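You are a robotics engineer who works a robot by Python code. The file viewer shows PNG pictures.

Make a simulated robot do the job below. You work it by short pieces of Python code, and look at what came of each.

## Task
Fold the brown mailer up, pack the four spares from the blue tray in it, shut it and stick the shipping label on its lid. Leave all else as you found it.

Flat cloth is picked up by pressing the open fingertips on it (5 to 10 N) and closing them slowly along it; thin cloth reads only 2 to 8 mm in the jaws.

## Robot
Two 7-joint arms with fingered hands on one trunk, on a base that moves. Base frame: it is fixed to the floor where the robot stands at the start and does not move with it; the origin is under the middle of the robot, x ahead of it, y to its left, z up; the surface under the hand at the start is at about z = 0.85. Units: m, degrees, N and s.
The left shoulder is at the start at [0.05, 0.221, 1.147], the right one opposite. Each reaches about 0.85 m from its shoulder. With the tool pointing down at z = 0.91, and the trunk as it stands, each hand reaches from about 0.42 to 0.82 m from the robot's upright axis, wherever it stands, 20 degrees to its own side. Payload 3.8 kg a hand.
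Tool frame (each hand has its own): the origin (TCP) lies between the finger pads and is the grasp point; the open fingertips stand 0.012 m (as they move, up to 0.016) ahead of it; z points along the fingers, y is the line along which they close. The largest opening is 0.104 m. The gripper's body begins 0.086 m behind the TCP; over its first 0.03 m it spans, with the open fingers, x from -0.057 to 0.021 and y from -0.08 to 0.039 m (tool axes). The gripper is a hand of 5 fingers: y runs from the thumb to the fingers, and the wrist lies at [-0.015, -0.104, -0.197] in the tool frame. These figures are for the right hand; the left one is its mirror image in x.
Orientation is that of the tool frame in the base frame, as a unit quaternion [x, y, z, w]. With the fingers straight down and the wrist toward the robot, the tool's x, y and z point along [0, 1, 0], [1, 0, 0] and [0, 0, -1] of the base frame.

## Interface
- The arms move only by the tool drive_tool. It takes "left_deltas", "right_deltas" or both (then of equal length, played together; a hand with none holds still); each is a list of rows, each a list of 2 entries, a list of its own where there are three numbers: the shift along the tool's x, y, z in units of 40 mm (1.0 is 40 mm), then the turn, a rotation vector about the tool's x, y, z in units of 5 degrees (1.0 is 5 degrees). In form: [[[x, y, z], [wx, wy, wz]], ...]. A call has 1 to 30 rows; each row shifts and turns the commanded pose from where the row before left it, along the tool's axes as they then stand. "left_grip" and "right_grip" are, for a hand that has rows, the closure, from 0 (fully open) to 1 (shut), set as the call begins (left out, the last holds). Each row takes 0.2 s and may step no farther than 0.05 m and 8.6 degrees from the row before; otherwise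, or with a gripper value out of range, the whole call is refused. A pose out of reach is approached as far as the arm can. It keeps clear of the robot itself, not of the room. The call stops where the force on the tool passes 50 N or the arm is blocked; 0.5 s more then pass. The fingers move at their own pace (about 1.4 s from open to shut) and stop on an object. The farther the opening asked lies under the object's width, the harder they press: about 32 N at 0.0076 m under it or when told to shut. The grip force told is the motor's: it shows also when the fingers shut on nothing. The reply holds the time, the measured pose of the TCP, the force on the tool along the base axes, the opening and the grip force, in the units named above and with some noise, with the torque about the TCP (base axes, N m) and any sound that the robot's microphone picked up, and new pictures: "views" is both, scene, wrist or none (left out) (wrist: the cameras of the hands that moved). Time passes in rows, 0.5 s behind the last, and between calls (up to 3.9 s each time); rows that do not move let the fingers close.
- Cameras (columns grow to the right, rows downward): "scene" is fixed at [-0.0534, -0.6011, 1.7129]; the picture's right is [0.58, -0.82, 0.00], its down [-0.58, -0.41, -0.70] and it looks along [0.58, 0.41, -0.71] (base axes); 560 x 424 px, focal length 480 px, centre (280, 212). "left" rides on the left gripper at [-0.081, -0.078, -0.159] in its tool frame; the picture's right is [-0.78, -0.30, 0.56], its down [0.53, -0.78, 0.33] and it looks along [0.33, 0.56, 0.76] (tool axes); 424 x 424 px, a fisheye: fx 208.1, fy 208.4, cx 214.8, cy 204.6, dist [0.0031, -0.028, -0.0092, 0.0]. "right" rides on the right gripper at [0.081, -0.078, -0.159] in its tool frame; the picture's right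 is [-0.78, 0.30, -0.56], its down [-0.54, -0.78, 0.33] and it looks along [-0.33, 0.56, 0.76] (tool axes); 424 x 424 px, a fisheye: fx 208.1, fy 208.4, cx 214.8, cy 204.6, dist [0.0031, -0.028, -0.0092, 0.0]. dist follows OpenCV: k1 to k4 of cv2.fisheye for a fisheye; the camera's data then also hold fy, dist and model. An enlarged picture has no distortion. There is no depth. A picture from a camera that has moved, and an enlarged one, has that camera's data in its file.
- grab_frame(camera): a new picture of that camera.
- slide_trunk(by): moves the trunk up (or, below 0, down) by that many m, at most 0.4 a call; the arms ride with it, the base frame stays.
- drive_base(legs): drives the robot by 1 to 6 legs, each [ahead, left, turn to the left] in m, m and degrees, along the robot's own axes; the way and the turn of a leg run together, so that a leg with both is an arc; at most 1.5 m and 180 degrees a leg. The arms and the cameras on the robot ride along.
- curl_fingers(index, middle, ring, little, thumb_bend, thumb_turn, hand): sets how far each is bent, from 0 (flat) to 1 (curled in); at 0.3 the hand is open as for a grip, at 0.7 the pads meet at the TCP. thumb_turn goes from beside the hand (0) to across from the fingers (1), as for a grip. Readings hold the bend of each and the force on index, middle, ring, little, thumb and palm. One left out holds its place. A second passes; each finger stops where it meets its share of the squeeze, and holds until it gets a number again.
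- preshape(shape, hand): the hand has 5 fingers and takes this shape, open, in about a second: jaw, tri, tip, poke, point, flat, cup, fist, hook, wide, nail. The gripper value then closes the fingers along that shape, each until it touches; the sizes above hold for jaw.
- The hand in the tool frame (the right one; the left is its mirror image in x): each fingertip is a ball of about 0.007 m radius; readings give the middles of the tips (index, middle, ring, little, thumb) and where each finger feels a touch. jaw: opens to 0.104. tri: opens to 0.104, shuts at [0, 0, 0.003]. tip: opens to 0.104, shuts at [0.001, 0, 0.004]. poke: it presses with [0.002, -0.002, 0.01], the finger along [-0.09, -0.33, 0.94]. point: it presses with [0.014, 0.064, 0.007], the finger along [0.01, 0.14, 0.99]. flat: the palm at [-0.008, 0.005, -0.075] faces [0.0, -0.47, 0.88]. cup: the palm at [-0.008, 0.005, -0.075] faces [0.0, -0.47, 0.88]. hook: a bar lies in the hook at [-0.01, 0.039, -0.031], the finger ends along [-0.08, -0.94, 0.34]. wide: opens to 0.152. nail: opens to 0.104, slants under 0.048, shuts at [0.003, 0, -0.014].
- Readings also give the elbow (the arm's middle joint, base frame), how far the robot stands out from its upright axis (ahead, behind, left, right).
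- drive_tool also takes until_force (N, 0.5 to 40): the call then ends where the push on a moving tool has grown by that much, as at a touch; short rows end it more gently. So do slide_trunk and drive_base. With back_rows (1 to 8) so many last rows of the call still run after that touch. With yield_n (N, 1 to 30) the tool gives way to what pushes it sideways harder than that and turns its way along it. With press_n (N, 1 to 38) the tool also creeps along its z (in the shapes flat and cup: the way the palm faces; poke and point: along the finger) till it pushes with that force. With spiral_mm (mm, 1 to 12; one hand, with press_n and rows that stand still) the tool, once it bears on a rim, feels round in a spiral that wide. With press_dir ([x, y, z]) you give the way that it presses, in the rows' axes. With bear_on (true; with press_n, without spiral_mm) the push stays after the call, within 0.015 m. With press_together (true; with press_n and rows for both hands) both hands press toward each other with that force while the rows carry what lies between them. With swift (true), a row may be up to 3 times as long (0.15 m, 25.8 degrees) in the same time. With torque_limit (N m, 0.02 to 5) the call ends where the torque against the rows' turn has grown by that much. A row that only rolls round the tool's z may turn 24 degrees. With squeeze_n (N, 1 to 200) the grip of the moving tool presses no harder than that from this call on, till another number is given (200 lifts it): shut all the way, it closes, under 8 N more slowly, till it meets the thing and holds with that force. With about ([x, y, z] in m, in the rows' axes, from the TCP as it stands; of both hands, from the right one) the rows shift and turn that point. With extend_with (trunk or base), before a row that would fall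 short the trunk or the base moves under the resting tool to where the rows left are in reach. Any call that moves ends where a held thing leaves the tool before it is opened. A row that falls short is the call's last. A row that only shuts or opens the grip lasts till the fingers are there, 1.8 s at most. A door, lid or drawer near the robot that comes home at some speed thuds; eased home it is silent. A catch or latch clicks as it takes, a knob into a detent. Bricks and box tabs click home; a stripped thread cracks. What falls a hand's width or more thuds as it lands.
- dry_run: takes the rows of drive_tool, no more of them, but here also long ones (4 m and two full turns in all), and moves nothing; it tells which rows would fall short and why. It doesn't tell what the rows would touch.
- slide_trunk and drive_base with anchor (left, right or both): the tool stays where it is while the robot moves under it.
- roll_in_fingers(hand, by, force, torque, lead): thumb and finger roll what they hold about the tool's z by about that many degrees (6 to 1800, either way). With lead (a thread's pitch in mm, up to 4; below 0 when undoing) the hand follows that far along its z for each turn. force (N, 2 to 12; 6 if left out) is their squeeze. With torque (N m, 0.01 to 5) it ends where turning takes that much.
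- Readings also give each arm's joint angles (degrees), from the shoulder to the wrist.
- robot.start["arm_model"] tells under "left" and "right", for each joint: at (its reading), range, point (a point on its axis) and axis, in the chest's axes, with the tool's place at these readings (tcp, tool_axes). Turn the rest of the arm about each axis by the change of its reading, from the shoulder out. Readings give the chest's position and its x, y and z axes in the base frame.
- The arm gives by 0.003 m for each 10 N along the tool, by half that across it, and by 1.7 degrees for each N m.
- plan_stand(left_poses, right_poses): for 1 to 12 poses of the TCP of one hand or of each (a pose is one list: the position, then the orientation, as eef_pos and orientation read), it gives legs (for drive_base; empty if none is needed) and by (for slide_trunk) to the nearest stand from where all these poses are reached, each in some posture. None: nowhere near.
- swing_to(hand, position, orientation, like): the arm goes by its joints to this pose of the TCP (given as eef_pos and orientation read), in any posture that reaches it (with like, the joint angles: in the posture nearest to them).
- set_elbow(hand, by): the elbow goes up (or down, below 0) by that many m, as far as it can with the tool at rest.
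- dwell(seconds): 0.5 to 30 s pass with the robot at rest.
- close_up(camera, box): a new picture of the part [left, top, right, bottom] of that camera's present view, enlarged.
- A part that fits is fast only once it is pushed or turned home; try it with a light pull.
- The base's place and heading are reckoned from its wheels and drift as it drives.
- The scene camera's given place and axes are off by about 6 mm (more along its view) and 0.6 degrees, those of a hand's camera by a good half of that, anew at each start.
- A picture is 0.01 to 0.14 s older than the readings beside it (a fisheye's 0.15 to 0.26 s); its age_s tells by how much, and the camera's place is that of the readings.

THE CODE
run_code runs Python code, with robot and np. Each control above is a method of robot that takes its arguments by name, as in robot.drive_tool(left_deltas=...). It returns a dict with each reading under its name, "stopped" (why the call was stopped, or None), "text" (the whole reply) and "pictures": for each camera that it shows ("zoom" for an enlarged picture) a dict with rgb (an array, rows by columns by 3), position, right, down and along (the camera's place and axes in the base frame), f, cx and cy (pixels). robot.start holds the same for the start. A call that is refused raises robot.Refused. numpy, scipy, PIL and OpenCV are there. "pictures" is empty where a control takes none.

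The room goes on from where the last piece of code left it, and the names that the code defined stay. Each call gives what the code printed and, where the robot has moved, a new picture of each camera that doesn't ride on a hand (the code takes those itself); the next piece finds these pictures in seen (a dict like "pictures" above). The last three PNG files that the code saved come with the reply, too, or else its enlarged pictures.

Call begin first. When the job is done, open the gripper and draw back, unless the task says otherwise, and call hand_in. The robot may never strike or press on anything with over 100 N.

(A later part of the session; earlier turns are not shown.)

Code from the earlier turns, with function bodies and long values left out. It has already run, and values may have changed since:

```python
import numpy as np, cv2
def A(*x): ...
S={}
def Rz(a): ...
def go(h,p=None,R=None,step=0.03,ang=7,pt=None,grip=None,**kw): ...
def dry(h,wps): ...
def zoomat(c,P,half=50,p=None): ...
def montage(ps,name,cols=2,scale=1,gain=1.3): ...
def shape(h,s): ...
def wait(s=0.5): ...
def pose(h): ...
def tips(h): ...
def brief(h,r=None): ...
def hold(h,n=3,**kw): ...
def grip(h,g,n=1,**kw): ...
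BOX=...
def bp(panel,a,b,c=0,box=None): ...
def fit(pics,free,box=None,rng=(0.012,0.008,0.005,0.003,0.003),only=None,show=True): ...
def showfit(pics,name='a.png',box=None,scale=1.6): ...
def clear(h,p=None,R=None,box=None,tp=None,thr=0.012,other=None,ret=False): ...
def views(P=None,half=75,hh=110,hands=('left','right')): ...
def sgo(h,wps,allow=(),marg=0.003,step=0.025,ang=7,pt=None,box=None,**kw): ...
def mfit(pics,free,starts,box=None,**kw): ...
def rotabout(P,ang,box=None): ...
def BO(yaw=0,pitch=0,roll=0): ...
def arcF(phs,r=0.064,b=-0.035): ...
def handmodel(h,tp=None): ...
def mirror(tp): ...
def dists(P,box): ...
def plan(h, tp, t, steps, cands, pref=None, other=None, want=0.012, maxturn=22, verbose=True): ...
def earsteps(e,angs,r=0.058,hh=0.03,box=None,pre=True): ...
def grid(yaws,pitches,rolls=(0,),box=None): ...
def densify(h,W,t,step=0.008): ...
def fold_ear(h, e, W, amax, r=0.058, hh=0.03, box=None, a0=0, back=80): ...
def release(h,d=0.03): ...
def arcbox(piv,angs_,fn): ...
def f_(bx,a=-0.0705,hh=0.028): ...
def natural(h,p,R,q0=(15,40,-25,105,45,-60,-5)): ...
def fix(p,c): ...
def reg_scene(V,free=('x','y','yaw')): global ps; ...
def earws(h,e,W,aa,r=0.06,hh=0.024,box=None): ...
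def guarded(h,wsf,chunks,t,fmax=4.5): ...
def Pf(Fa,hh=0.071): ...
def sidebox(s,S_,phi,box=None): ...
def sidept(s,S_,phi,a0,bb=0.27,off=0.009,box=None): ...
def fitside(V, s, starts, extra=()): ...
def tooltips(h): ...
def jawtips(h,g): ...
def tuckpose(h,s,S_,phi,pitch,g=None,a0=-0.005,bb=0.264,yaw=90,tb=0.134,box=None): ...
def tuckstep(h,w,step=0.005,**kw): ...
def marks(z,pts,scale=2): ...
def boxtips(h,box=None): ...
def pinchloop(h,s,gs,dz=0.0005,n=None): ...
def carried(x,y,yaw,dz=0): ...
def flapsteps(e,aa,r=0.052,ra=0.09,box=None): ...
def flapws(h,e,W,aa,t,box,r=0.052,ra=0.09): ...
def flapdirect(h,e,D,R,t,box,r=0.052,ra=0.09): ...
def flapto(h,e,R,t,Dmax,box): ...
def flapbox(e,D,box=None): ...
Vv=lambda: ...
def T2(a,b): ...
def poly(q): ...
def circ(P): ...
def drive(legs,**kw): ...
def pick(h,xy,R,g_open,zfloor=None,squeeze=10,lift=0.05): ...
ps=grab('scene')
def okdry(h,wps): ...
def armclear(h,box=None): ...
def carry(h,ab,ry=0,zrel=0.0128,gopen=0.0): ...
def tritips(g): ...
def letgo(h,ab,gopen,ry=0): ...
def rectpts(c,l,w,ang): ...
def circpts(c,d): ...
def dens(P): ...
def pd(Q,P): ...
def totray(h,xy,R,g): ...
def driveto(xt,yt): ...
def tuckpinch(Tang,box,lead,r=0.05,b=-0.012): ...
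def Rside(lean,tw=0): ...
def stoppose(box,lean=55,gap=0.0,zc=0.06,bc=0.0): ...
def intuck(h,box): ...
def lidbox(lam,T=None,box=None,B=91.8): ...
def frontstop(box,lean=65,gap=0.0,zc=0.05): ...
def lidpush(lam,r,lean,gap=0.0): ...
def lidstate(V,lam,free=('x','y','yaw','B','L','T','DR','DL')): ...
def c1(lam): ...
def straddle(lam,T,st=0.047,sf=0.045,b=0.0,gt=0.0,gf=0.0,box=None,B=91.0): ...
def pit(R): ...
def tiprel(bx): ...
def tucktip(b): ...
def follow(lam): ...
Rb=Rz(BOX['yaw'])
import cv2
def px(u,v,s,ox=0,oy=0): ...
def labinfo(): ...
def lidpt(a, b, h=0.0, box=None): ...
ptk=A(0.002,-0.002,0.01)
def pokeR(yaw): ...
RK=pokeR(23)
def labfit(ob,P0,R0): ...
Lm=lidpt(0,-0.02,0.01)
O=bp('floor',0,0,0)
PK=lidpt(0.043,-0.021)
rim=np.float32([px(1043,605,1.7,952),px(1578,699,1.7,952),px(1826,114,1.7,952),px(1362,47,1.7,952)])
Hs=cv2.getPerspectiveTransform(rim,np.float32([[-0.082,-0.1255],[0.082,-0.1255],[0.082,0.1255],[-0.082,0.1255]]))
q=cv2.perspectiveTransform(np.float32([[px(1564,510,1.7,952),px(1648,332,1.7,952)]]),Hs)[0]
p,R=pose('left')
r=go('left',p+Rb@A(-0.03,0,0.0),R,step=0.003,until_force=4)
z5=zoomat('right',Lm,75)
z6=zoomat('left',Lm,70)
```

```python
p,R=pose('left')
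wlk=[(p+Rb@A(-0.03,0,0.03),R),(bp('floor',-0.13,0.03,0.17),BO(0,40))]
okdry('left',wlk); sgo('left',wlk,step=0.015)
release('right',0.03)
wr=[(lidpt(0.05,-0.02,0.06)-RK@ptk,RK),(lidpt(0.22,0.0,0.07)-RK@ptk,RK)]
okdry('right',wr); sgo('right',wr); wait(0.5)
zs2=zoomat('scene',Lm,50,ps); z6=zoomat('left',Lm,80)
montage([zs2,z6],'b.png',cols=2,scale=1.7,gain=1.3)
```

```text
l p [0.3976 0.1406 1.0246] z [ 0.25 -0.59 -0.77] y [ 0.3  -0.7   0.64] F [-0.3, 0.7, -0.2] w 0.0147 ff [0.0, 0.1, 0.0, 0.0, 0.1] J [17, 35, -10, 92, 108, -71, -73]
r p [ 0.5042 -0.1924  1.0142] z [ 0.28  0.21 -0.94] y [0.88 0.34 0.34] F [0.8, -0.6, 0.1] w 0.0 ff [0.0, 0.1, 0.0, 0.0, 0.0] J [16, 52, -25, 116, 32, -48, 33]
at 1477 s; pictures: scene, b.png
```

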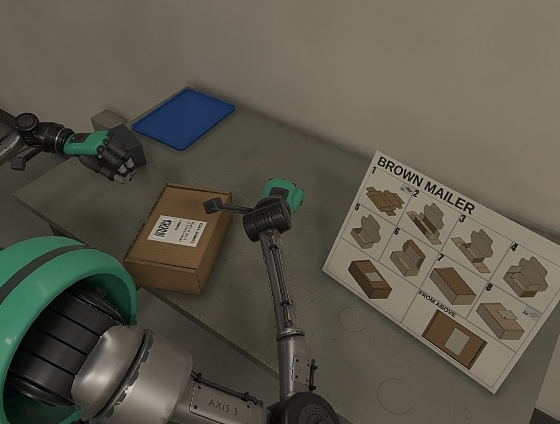

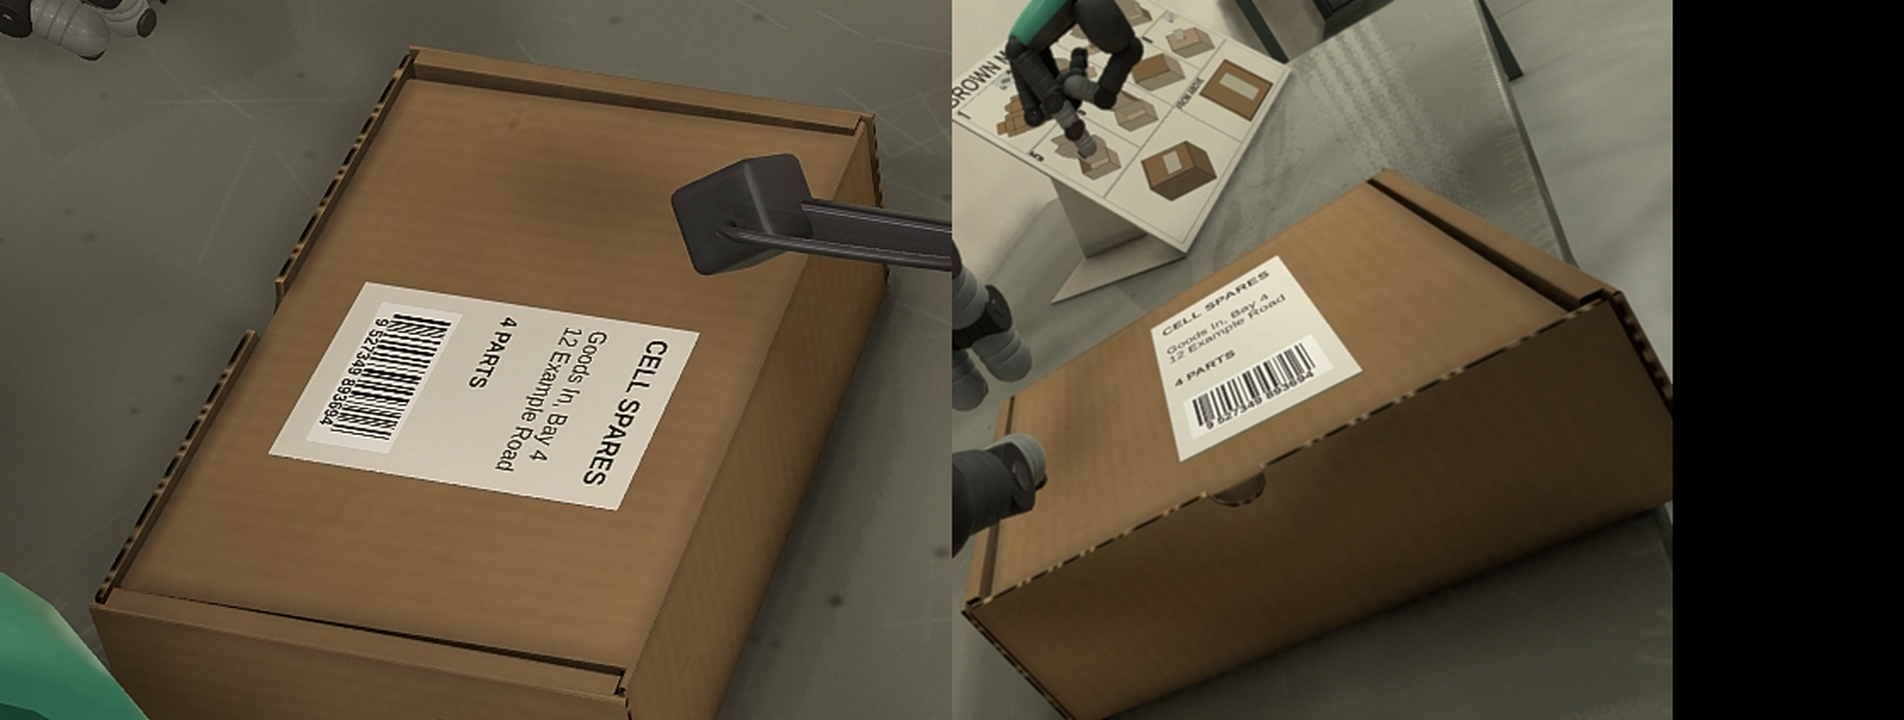

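```python
def labq(pts): return cv2.perspectiveTransform(np.float32([[px(u,v,1.7) for u,v in pts]]),Hs)[0]
q=labq([(268,454),(616,511),(699,333),(366,282)]); print(q.round(4),q.mean(0).round(4))
spots=[(0,-0.021),(0.044,-0.021),(0.044,0.004),(0,0.004),(-0.044,0.004),(-0.044,-0.021),(-0.044,-0.046),(0,-0.046),(0.044,-0.046)]
okdry('right',[(lidpt(0.05,-0.02,0.06)-RK@ptk,RK)]+[(lidpt(a,b,0.0)-RK@ptk,RK) for a,b in spots])
sgo('right',[(lidpt(0.05,-0.02,0.06)-RK@ptk,RK)])
def presslabel(a,b,N=8):
    sgo('right',[(lidpt(a,b,0.012)-RK@ptk,RK)],step=0.02,show=False)
    r=go('right',lidpt(a,b,-0.004)-RK@ptk,RK,step=0.003,until_force=2,show=False)
    r=hold('right',10,press_n=N,show=False)
    print((a,b),'F',S['right_mean force'],S['right_finger forces'][0],((tips('right')[0]-O)@Rb).round(4),r.get('heard'))
    release('right',0.014)
for a,b in spots[:2]: presslabel(a,b)
z6=zoomat('left',Lm,80); z5=zoomat('right',Lm,75)
montage([z5,z6],'b.png',cols=2,scale=1.7,gain=1.3)
```

```text
[[-0.055  -0.0592]
 [ 0.0559 -0.0589]
 [ 0.0569  0.0167]
 [-0.0538  0.0162]] [ 0.001  -0.0213]
r p [ 0.421  -0.0447  1.0018] z [ 0.28  0.21 -0.94] y [0.88 0.34 0.34] F [0.4, -0.5, 0.5] w 0.0 ff [0.0, 0.1, 0.0, 0.1, 0.1] J [16, 30, -40, 124, 2, -65, 44]
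  >> stopped in row 6 (right hand): the force on the tool changed by as much as was asked; the commanded pose now lies on the row's line, as far along as the tool got
(0, -0.021) F [-0.35, -1.01, 7.17] 7.4 [-0.0001 -0.0197  0.0848] None
  >> stopped in row 6 (right hand): the force on the tool changed by as much as was asked; the commanded pose now lies on the row's line, as far along as the tool got
(0.044, -0.021) F [-0.46, -0.87, 7.08] 9.2 [ 0.0434 -0.0194  0.0864] None
at 1496 s; pictures: scene, b.png
```

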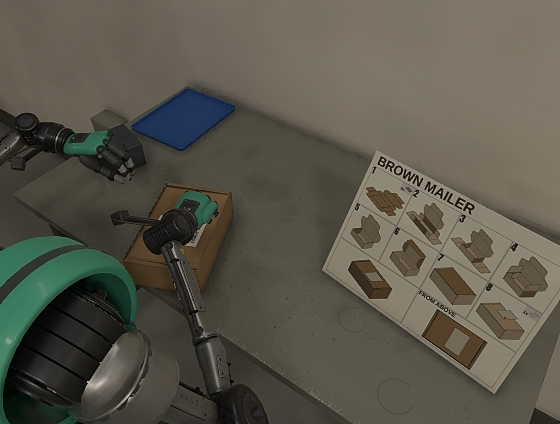

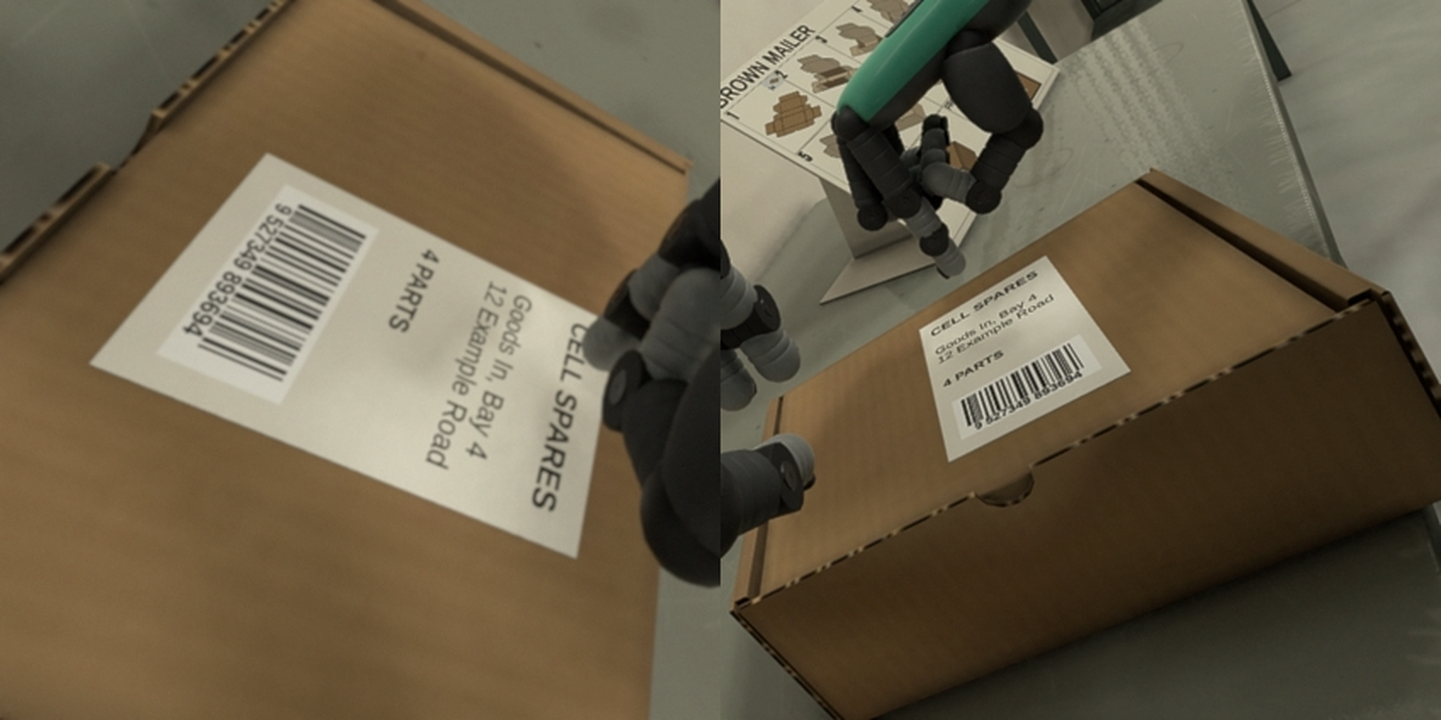

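```python
for a,b in spots[2:]: presslabel(a,b)
z6=zoomat('left',Lm,80); z5=zoomat('right',Lm,75)
montage([z5,z6],'b.png',cols=2,scale=1.7,gain=1.3)
print(S['robot x, y, heading'],S['right_elbow'],S['right_joint angles'])
```

```text
>> stopped in row 6 (right hand): the force on the tool changed by as much as was asked; the commanded pose now lies on the row's line, as far along as the tool got
(0.044, 0.004) F [-0.5, -0.89, 6.98] 8.6 [0.0448 0.006  0.0864] None
  >> stopped in row 6 (right hand): the force on the tool changed by as much as was asked; the commanded pose now lies on the row's line, as far along as the tool got
(0, 0.004) F [-0.5, -0.73, 7.09] 9.3 [-0.0006  0.0044  0.086 ] None
  >> stopped in row 6 (right hand): the force on the tool changed by as much as was asked; the commanded pose now lies on the row's line, as far along as the tool got
(-0.044, 0.004) F [-0.41, -0.81, 6.71] 8.3 [-0.0438  0.005   0.0841] None
  >> stopped in row 6 (right hand): the force on the tool changed by as much as was asked; the commanded pose now lies on the row's line, as far along as the tool got
(-0.044, -0.021) F [-0.94, 0.17, 6.96] 9.0 [-0.0458 -0.0205  0.0849] None
  >> stopped in row 6 (right hand): the force on the tool changed by as much as was asked; the commanded pose now lies on the row's line, as far along as the tool got
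(-0.044, -0.046) F [-0.65, -0.78, 7.01] 7.9 [-0.0447 -0.0446  0.0835] None
  >> stopped in row 6 (right hand): the force on the tool changed by as much as was asked; the commanded pose now lies on the row's line, as far along as the tool got
(0, -0.046) F [-0.31, -1.24, 7.14] 9.3 [-0.0001 -0.0462  0.0848] None
  >> stopped in row 6 (right hand): the force on the tool changed by as much as was asked; the commanded pose now lies on the row's line, as far along as the tool got
(0.044, -0.046) F [-0.33, -1.08, 6.95] 7.9 [ 0.0441 -0.0464  0.0879] None
[-0.0476, -0.0804, 9.4] [0.0708, -0.4038, 1.0353] [5.5, 28.1, -36.8, 125.2, -3.2, -60.3, 40.4]
at 1551 s; pictures: scene, b.png
```

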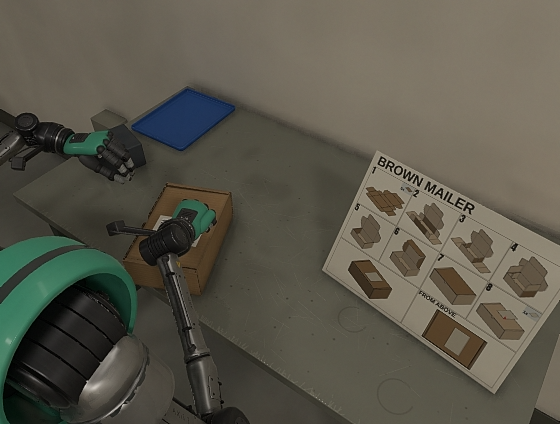

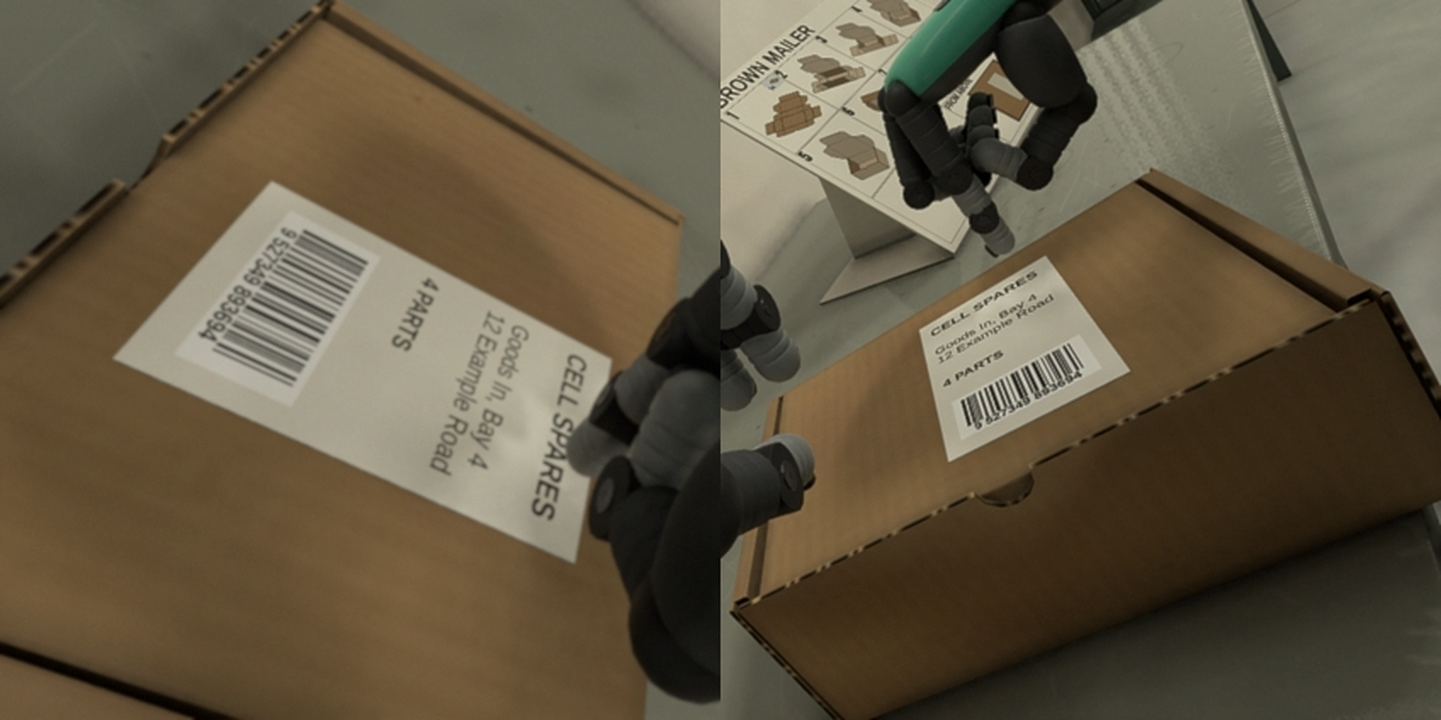

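```python
w0=(bp('floor',-0.17,0.0,0.17),BO(0,40)); sgo('left',[w0])
shape('left','jaw'); grip('left',0.0,3,squeeze_n=200)
fs=frontstop(BOX,gap=0.0015); f6=frontstop(BOX,gap=0.06)
wl=[(f6[0]+A(0,0,0.06),fs[1]),frontstop(BOX,gap=0.02)]
okdry('left',wl+[fs]); sgo('left',wl); go('left',*fs,step=0.005,until_force=1.5)
sgo('right',[(lidpt(0.03,-0.021,0.012)-RK@ptk,RK)],step=0.02)
zA=zoomat('left',lidpt(-0.03,-0.021),60); zAr=zoomat('right',Lm,75)
go('right',lidpt(0.03,-0.021,-0.004)-RK@ptk,RK,step=0.003,until_force=2)
hold('right',6,press_n=4)
p,R=pose('right')
r=go('right',p+Rb@A(-0.012,0,0),R,step=0.002,press_n=4); print(S['right_force'],S['right_finger forces'],((tips('right')[0]-O)@Rb).round(4)); brief('left')
release('right',0.014)
sgo('right',[(lidpt(0.03,-0.021,0.012)-RK@ptk,RK)],step=0.02,allow=('L',)); wait(0.5)
zB=zoomat('left',lidpt(-0.03,-0.021),60); zBr=zoomat('right',Lm,75)
montage([zA,zB,zAr,zBr],'b.png',cols=2,scale=1.7,gain=1.3)
```

```text
l p [0.3534 0.1643 1.0237] z [ 0.26 -0.59 -0.77] y [ 0.3  -0.7   0.64] F [-0.2, 0.3, -0.4] w 0.0147 ff [0.0, 0.0, 0.1, 0.0, 0.0] J [7, 39, -3, 98, 112, -72, -75]
l p [0.353  0.1636 1.0233] z [ 0.25 -0.59 -0.77] y [ 0.3  -0.7   0.64] F [0.7, -0.3, 0.6] w 0.104 ff [0.0, 0.0, 0.0, 0.0, 0.0] J [7, 39, -3, 98, 112, -72, -74]
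l p [0.3745 0.1146 0.9026] z [ 0.38 -0.82 -0.42] y [0.91 0.42 0.  ] F [-0.2, 0.1, -0.6] w 0.104 ff [0.0, 0.0, 0.0, 0.0, 0.0] J [-8, 40, -23, 104, 78, -10, 26]
l p [0.3811 0.0976 0.9029] z [ 0.38 -0.82 -0.42] y [0.91 0.42 0.  ] F [0.2, -0.5, -0.4] w 0.104 ff [0.0, 0.0, 0.0, 0.0, 0.1] J [-9, 34, -21, 104, 68, -14, 32]
r p [ 0.4099 -0.0268  0.9547] z [ 0.27  0.21 -0.94] y [0.88 0.34 0.33] F [-0.6, 0.1, 0.4] w 0.0 ff [0.0, 0.1, 0.0, 0.0, 0.0] J [9, 23, -39, 119, -5, -59, 40]
  >> stopped in row 6 (right hand): the force on the tool changed by as much as was asked; the commanded pose now lies on the row's line, as far along as the tool got
r p [ 0.4113 -0.0279  0.942 ] z [ 0.27  0.21 -0.94] y [0.88 0.34 0.33] F [0.3, -0.7, 1.4] w 0.0 ff [1.1, 0.0, 0.0, 0.0, 0.0] J [8, 23, -39, 117, -6, -57, 41]
r p [ 0.4112 -0.0279  0.9418] z [ 0.28  0.21 -0.94] y [0.88 0.33 0.34] F [-1.3, -0.1, 4.8] w 0.0 ff [4.2, 0.0, 0.0, 0.0, 0.1] J [8, 23, -39, 117, -7, -57, 41]
r p [ 0.4062 -0.0179  0.9419] z [ 0.28  0.21 -0.94] y [0.88 0.33 0.34] F [1.2, -1.4, 4.4] w 0.0 ff [4.7, 0.0, 0.1, 0.0, 0.0] J [8, 21, -40, 117, -9, -58, 41]
[1.2, -1.4, 4.4] [4.7, 0.0, 0.1, 0.0, 0.0, 0.1] [ 0.0187 -0.0202  0.0869]
l p [0.381  0.0978 0.9031] z [ 0.38 -0.82 -0.42] y [0.91 0.42 0.  ] F [-0.7, 0.6, 0.1] w 0.104 ff [0.0, 0.0, 0.0, 0.2, 0.0] J [-9, 34, -21, 104, 68, -14, 32]
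r p [ 0.4102 -0.0288  0.9535] z [ 0.28  0.2  -0.94] y [0.88 0.34 0.33] F [-0.1, 0.0, 0.6] w 0.0 ff [0.0, 0.0, 0.1, 0.1, 0.0] J [8, 23, -39, 119, -6, -59, 40]
at 1569 s; pictures: scene, b.png
```

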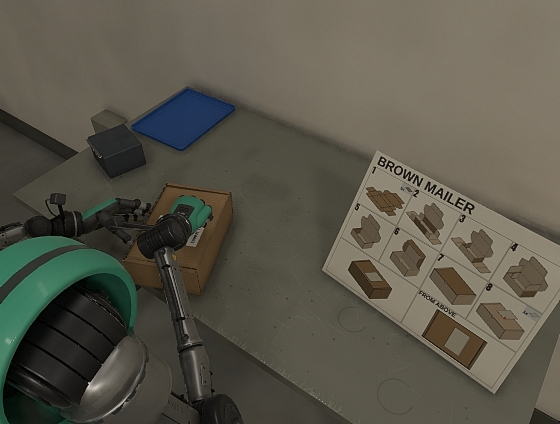

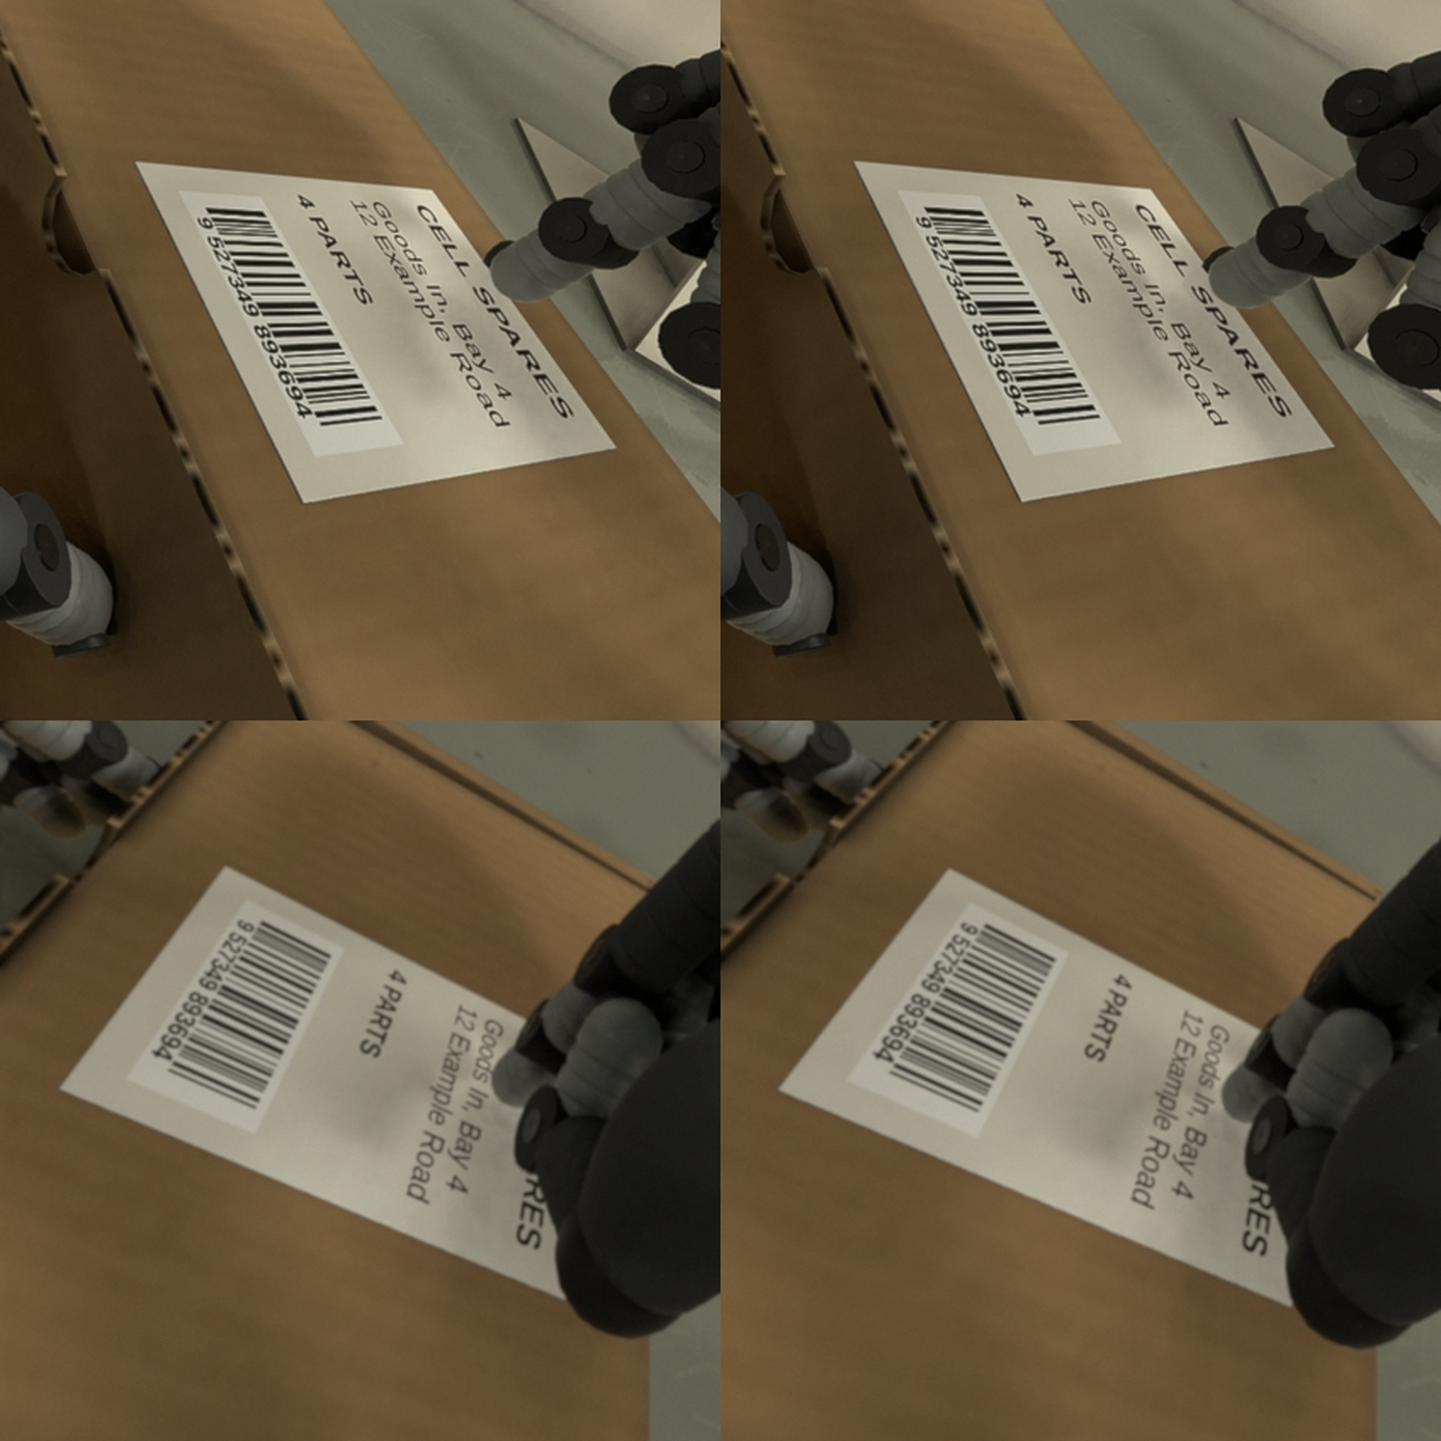

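```python
lanes=(-0.021,-0.006,0.009,-0.036,-0.051)
okdry('right',[(lidpt(a,b,0.0)-RK@ptk,RK) for b in lanes for a in (0.05,-0.048)])
for b in lanes:
    sgo('right',[(lidpt(0.050,b,0.012)-RK@ptk,RK)],step=0.02,allow=('L',),show=False)
    go('right',lidpt(0.050,b,-0.004)-RK@ptk,RK,step=0.003,until_force=2,show=False)
    hold('right',6,press_n=7,show=False)
    p,R=pose('right')
    r=go('right',p+lidpt(-0.049,b)-lidpt(0.050,b),R,step=0.005,press_n=7,show=False)
    print(b,r['stopped'],S['right_force'],S['right_finger forces'][0],((tips('right')[0]-O)@Rb).round(4),'left',S['left_finger forces'])
    release('right',0.014)
zB=zoomat('left',lidpt(-0.03,-0.021),60); zBr=zoomat('right',Lm,75)
montage([zA,zB],'b.png',cols=2,scale=1.7,gain=1.3)
```

```text
>> stopped in row 6 (right hand): the force on the tool changed by as much as was asked; the commanded pose now lies on the row's line, as far along as the tool got
-0.021 None [0.0, -2.5, 7.9] 7.2 [-0.0489 -0.0216  0.0835] left [0.1, 0.0, 0.1, 0.0, 0.1, 0.0]
  >> stopped in row 6 (right hand): the force on the tool changed by as much as was asked; the commanded pose now lies on the row's line, as far along as the tool got
-0.006 None [0.4, -2.9, 5.9] 5.9 [-0.0485 -0.0089  0.0844] left [0.0, 0.0, 0.0, 0.0, 0.1, 0.0]
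  >> stopped in row 6 (right hand): the force on the tool changed by as much as was asked; the commanded pose now lies on the row's line, as far along as the tool got
0.009 None [3.2, -3.6, 7.8] 8.3 [-0.0461  0.0126  0.0854] left [0.6, 0.0, 0.1, 0.1, 1.7, 0.0]
  >> stopped in row 6 (right hand): the force on the tool changed by as much as was asked; the commanded pose now lies on the row's line, as far along as the tool got
-0.036 None [1.1, -0.9, 6.3] 6.2 [-0.0479 -0.0335  0.0832] left [0.0, 0.0, 0.1, 0.0, 0.0, 0.1]
  >> stopped in row 6 (right hand): the force on the tool changed by as much as was asked; the commanded pose now lies on the row's line, as far along as the tool got
-0.051 None [0.5, -2.9, 7.3] 7.3 [-0.0468 -0.049   0.0836] left [0.0, 0.1, 0.0, 0.0, 0.0, 0.0]
at 1633 s; pictures: scene, b.png
```

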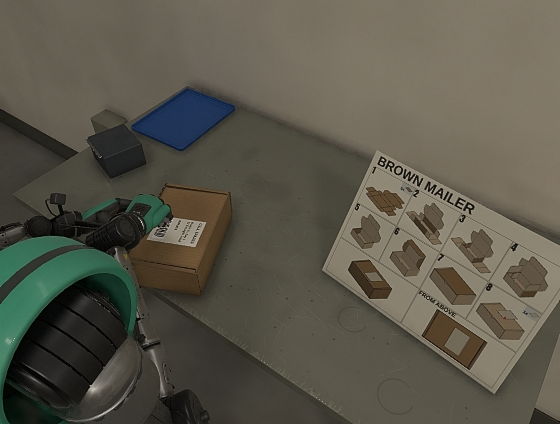

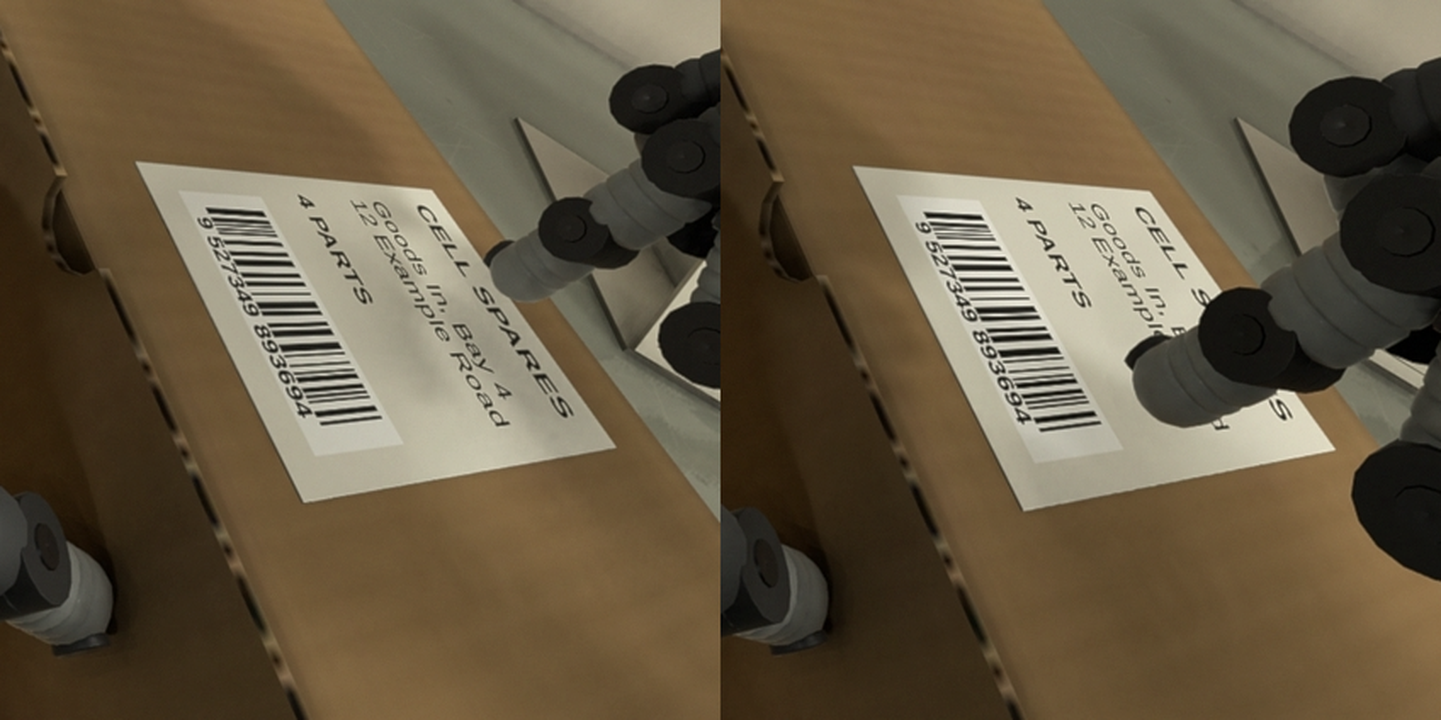

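```python
p,R=pose('right')
wr=[(lidpt(0.0,-0.04,0.03)-RK@ptk,RK),(lidpt(0.03,0.03,0.05)-RK@ptk,RK)]
okdry('right',wr); go('right',*wr[0],step=0.012,until_force=5); sgo('right',wr[1:])
p,R=pose('left')
wl=[(p+Rb@A(-0.05,0,0.012),R),(bp('floor',-0.19,0.0,0.17),BO(0,45))]
okdry('left',wl); sgo('left',wl,allow=('F',),step=0.015)
V=views(); b_=fit(V,('x','y','yaw','B','L','F')); BOX.update({k:b_[k] for k in ('x','y','yaw')}); Rb=Rz(BOX['yaw']); O=bp('floor',0,0,0)
P1=lidpt(0.0,0.07)
okdry('right',[(P1-RK@ptk,RK),(P1+Rb@A(0,0.065,0)-RK@ptk,RK)])
sgo('right',[(P1+A(0,0,0.012)-RK@ptk,RK)])
go('right',P1+A(0,0,-0.004)-RK@ptk,RK,step=0.003,until_force=2,show=False)
hold('right',6,press_n=5,show=False)
p,R=pose('right')
r=go('right',p+Rb@A(0,0.062,0),R,step=0.004,press_n=5); print(r['stopped'])
release('right',0.04)
BOX['x']+= (Rb@A(0,0.058,0))[0]; BOX['y']+=(Rb@A(0,0.058,0))[1]
wr=[(lidpt(0.20,0.0,0.12)-RK@ptk,RK)]; okdry('right',wr); sgo('right',wr); wait(0.5)
V=views(); b_=fit(V,('x','y','yaw','B','L','F')); showfit(V,'a.png',b_)
```

```text
r p [ 0.3806 -0.0095  0.9712] z [ 0.27  0.21 -0.94] y [0.88 0.34 0.33] F [0.3, -0.1, 0.7] w 0.0 ff [0.1, 0.1, 0.0, 0.0, 0.0] J [6, 19, -41, 123, -10, -64, 39]
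r p [ 0.4543 -0.0087  0.9913] z [ 0.27  0.21 -0.94] y [0.88 0.34 0.33] F [-0.6, -0.2, 0.2] w 0.0 ff [0.0, 0.1, 0.1, 0.1, 0.0] J [18, 17, -37, 113, 0, -63, 35]
l p [0.3442 0.1845 1.0231] z [ 0.28 -0.65 -0.71] y [ 0.28 -0.65  0.71] F [-0.7, 0.1, -0.2] w 0.0971 ff [0.0, 0.0, 0.1, 0.1, 0.1] J [4, 37, 2, 95, 117, -76, -80]
fit {'x': 0.4169, 'y': 0.01, 'yaw': -65.9, 'B': 90.2, 'L': 90.9, 'F': 89.1} n 1467 med 0.63
r p [0.4808 0.0349 0.9544] z [ 0.27  0.21 -0.94] y [0.88 0.34 0.33] F [0.3, 0.9, 0.7] w 0.0 ff [0.0, 0.0, 0.0, 0.0, 0.0] J [24, 12, -43, 98, -4, -56, 40]
  >> stopped in row 6 (right hand): the force on the tool changed by as much as was asked; the commanded pose now lies on the row's line, as far along as the tool got
r p [0.5365 0.0614 0.9389] z [ 0.27  0.21 -0.94] y [0.88 0.35 0.33] F [-3.3, -1.1, 5.3] w 0.0 ff [7.6, 0.0, 0.0, 0.0, 0.0] J [32, 6, -42, 80, -2, -49, 38]
None
r p [ 0.5507 -0.1482  1.0662] z [ 0.28  0.2  -0.94] y [0.88 0.33 0.33] F [-0.3, -0.8, -0.3] w 0.0 ff [0.0, 0.0, 0.0, 0.0, 0.1] J [32, 42, -30, 108, 33, -57, 30]
fit {'x': 0.4636, 'y': 0.0307, 'yaw': -65.5, 'B': 90.0, 'L': 90.6, 'F': 89.1} n 793 med 0.56
at 1661 s; pictures: scene, a.png
```

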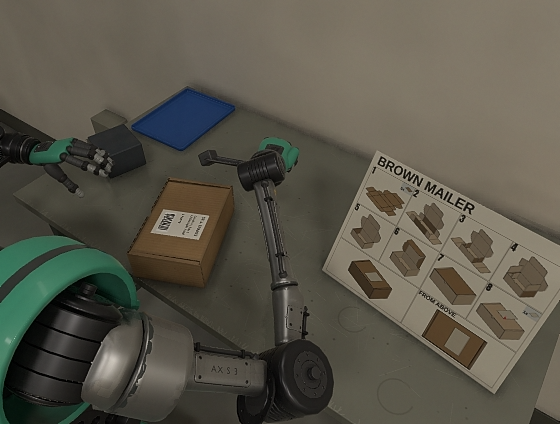

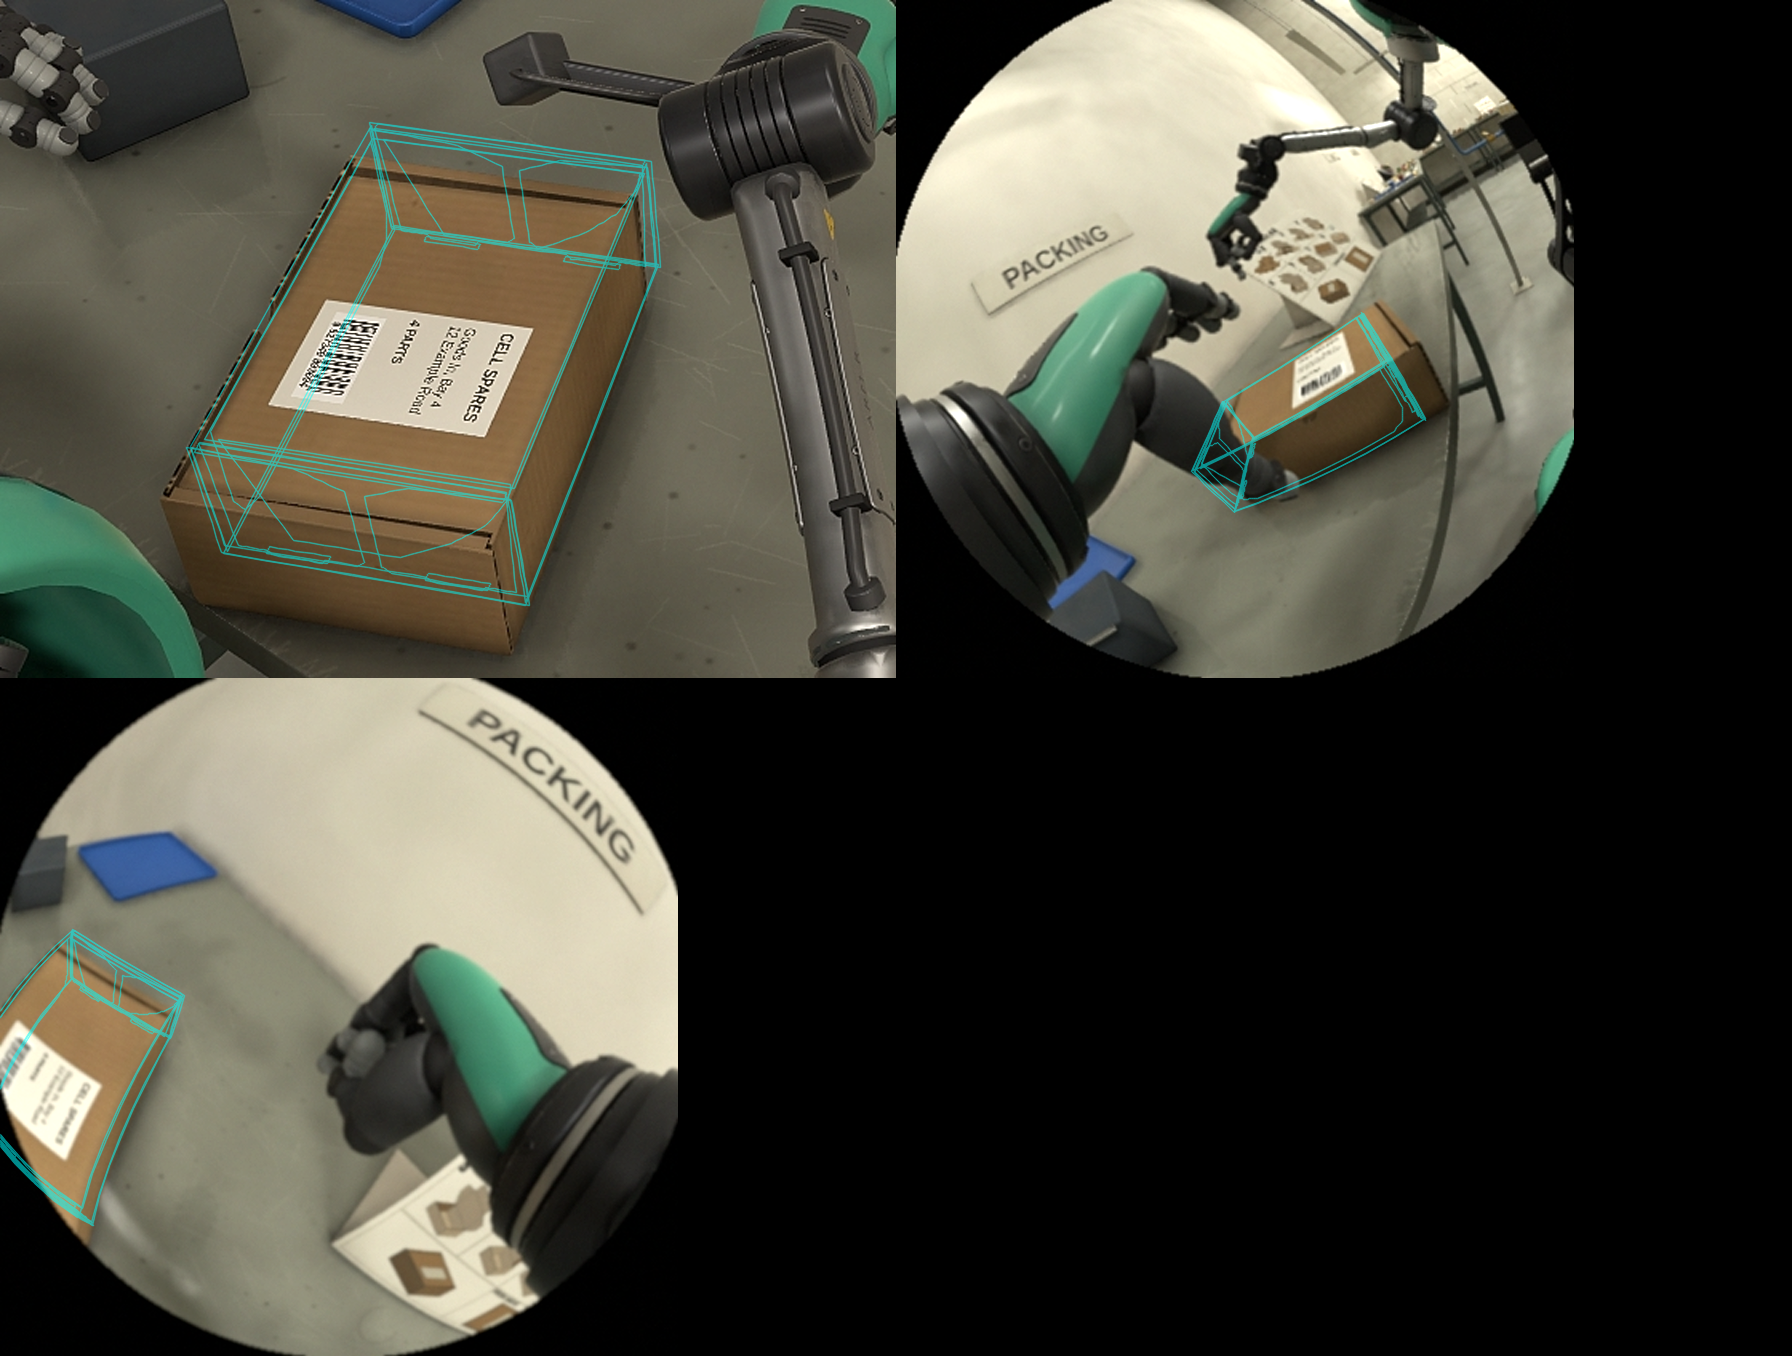

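```python
b0=dict(b_); d=Rb@A(0,-0.028,0); b0['x']+=d[0]; b0['y']+=d[1]
b_=fit(V,('x','y','yaw','B','L','F'),b0); BOX.update({k:b_[k] for k in ('x','y','yaw','B','L','F')}); Rb=Rz(BOX['yaw']); O=bp('floor',0,0,0)
showfit(V,'a.png',b_)
print([bp('floor',a,b,0).round(3).tolist() for a in (-0.082,0.082) for b in (-0.126,0.126)])
tpk=np.array(S['right_fingertips']); tc=tpk[0]
RK2=pokeR(BOX['yaw']+90)
ps_=[bp('floor',0,-0.15,0.13),bp('floor',0,-0.145,0.066),bp('floor',0,-0.133,0.066),bp('floor',0,-0.083,0.066)]
print(dry('right',[(P-RK2@tc,RK2) for P in ps_]))
print(clear('right',ps_[2]-RK2@tc,RK2,thr=0.02))
```

```text
fit {'x': 0.4367, 'y': 0.0183, 'yaw': -65.7, 'B': 90.1, 'L': 90.7, 'F': 89.1} n 1733 med 0.62
[[0.288, 0.041, 0.852], [0.518, 0.145, 0.852], [0.356, -0.108, 0.852], [0.585, -0.004, 0.852]]
every row is in reach
right fingertips at the last pose, as now bent (base frame): [[0.362, -0.015, 0.919], [0.351, -0.038, 0.963], [0.353, -0.055, 0.968], [0.354, -0.068, 0.973], [0.347, -0.022, 0.959]]
L:idx3 10,idx2 10,mid2 18 | BR:idx3 4,idx2 15 | FR:idx3 4,idx2 16 | SR:idx3 0,idx2 0,mid2 13,mid3 13 | PR:idx2 0,idx3 0,mid2 13,mid3 13 | IR:idx3 6,idx2 6,mid2 15,mid3 17 | DR:idx3 10,idx2 10,mid2 18
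at 1663 s; pictures: scene, a.png
```

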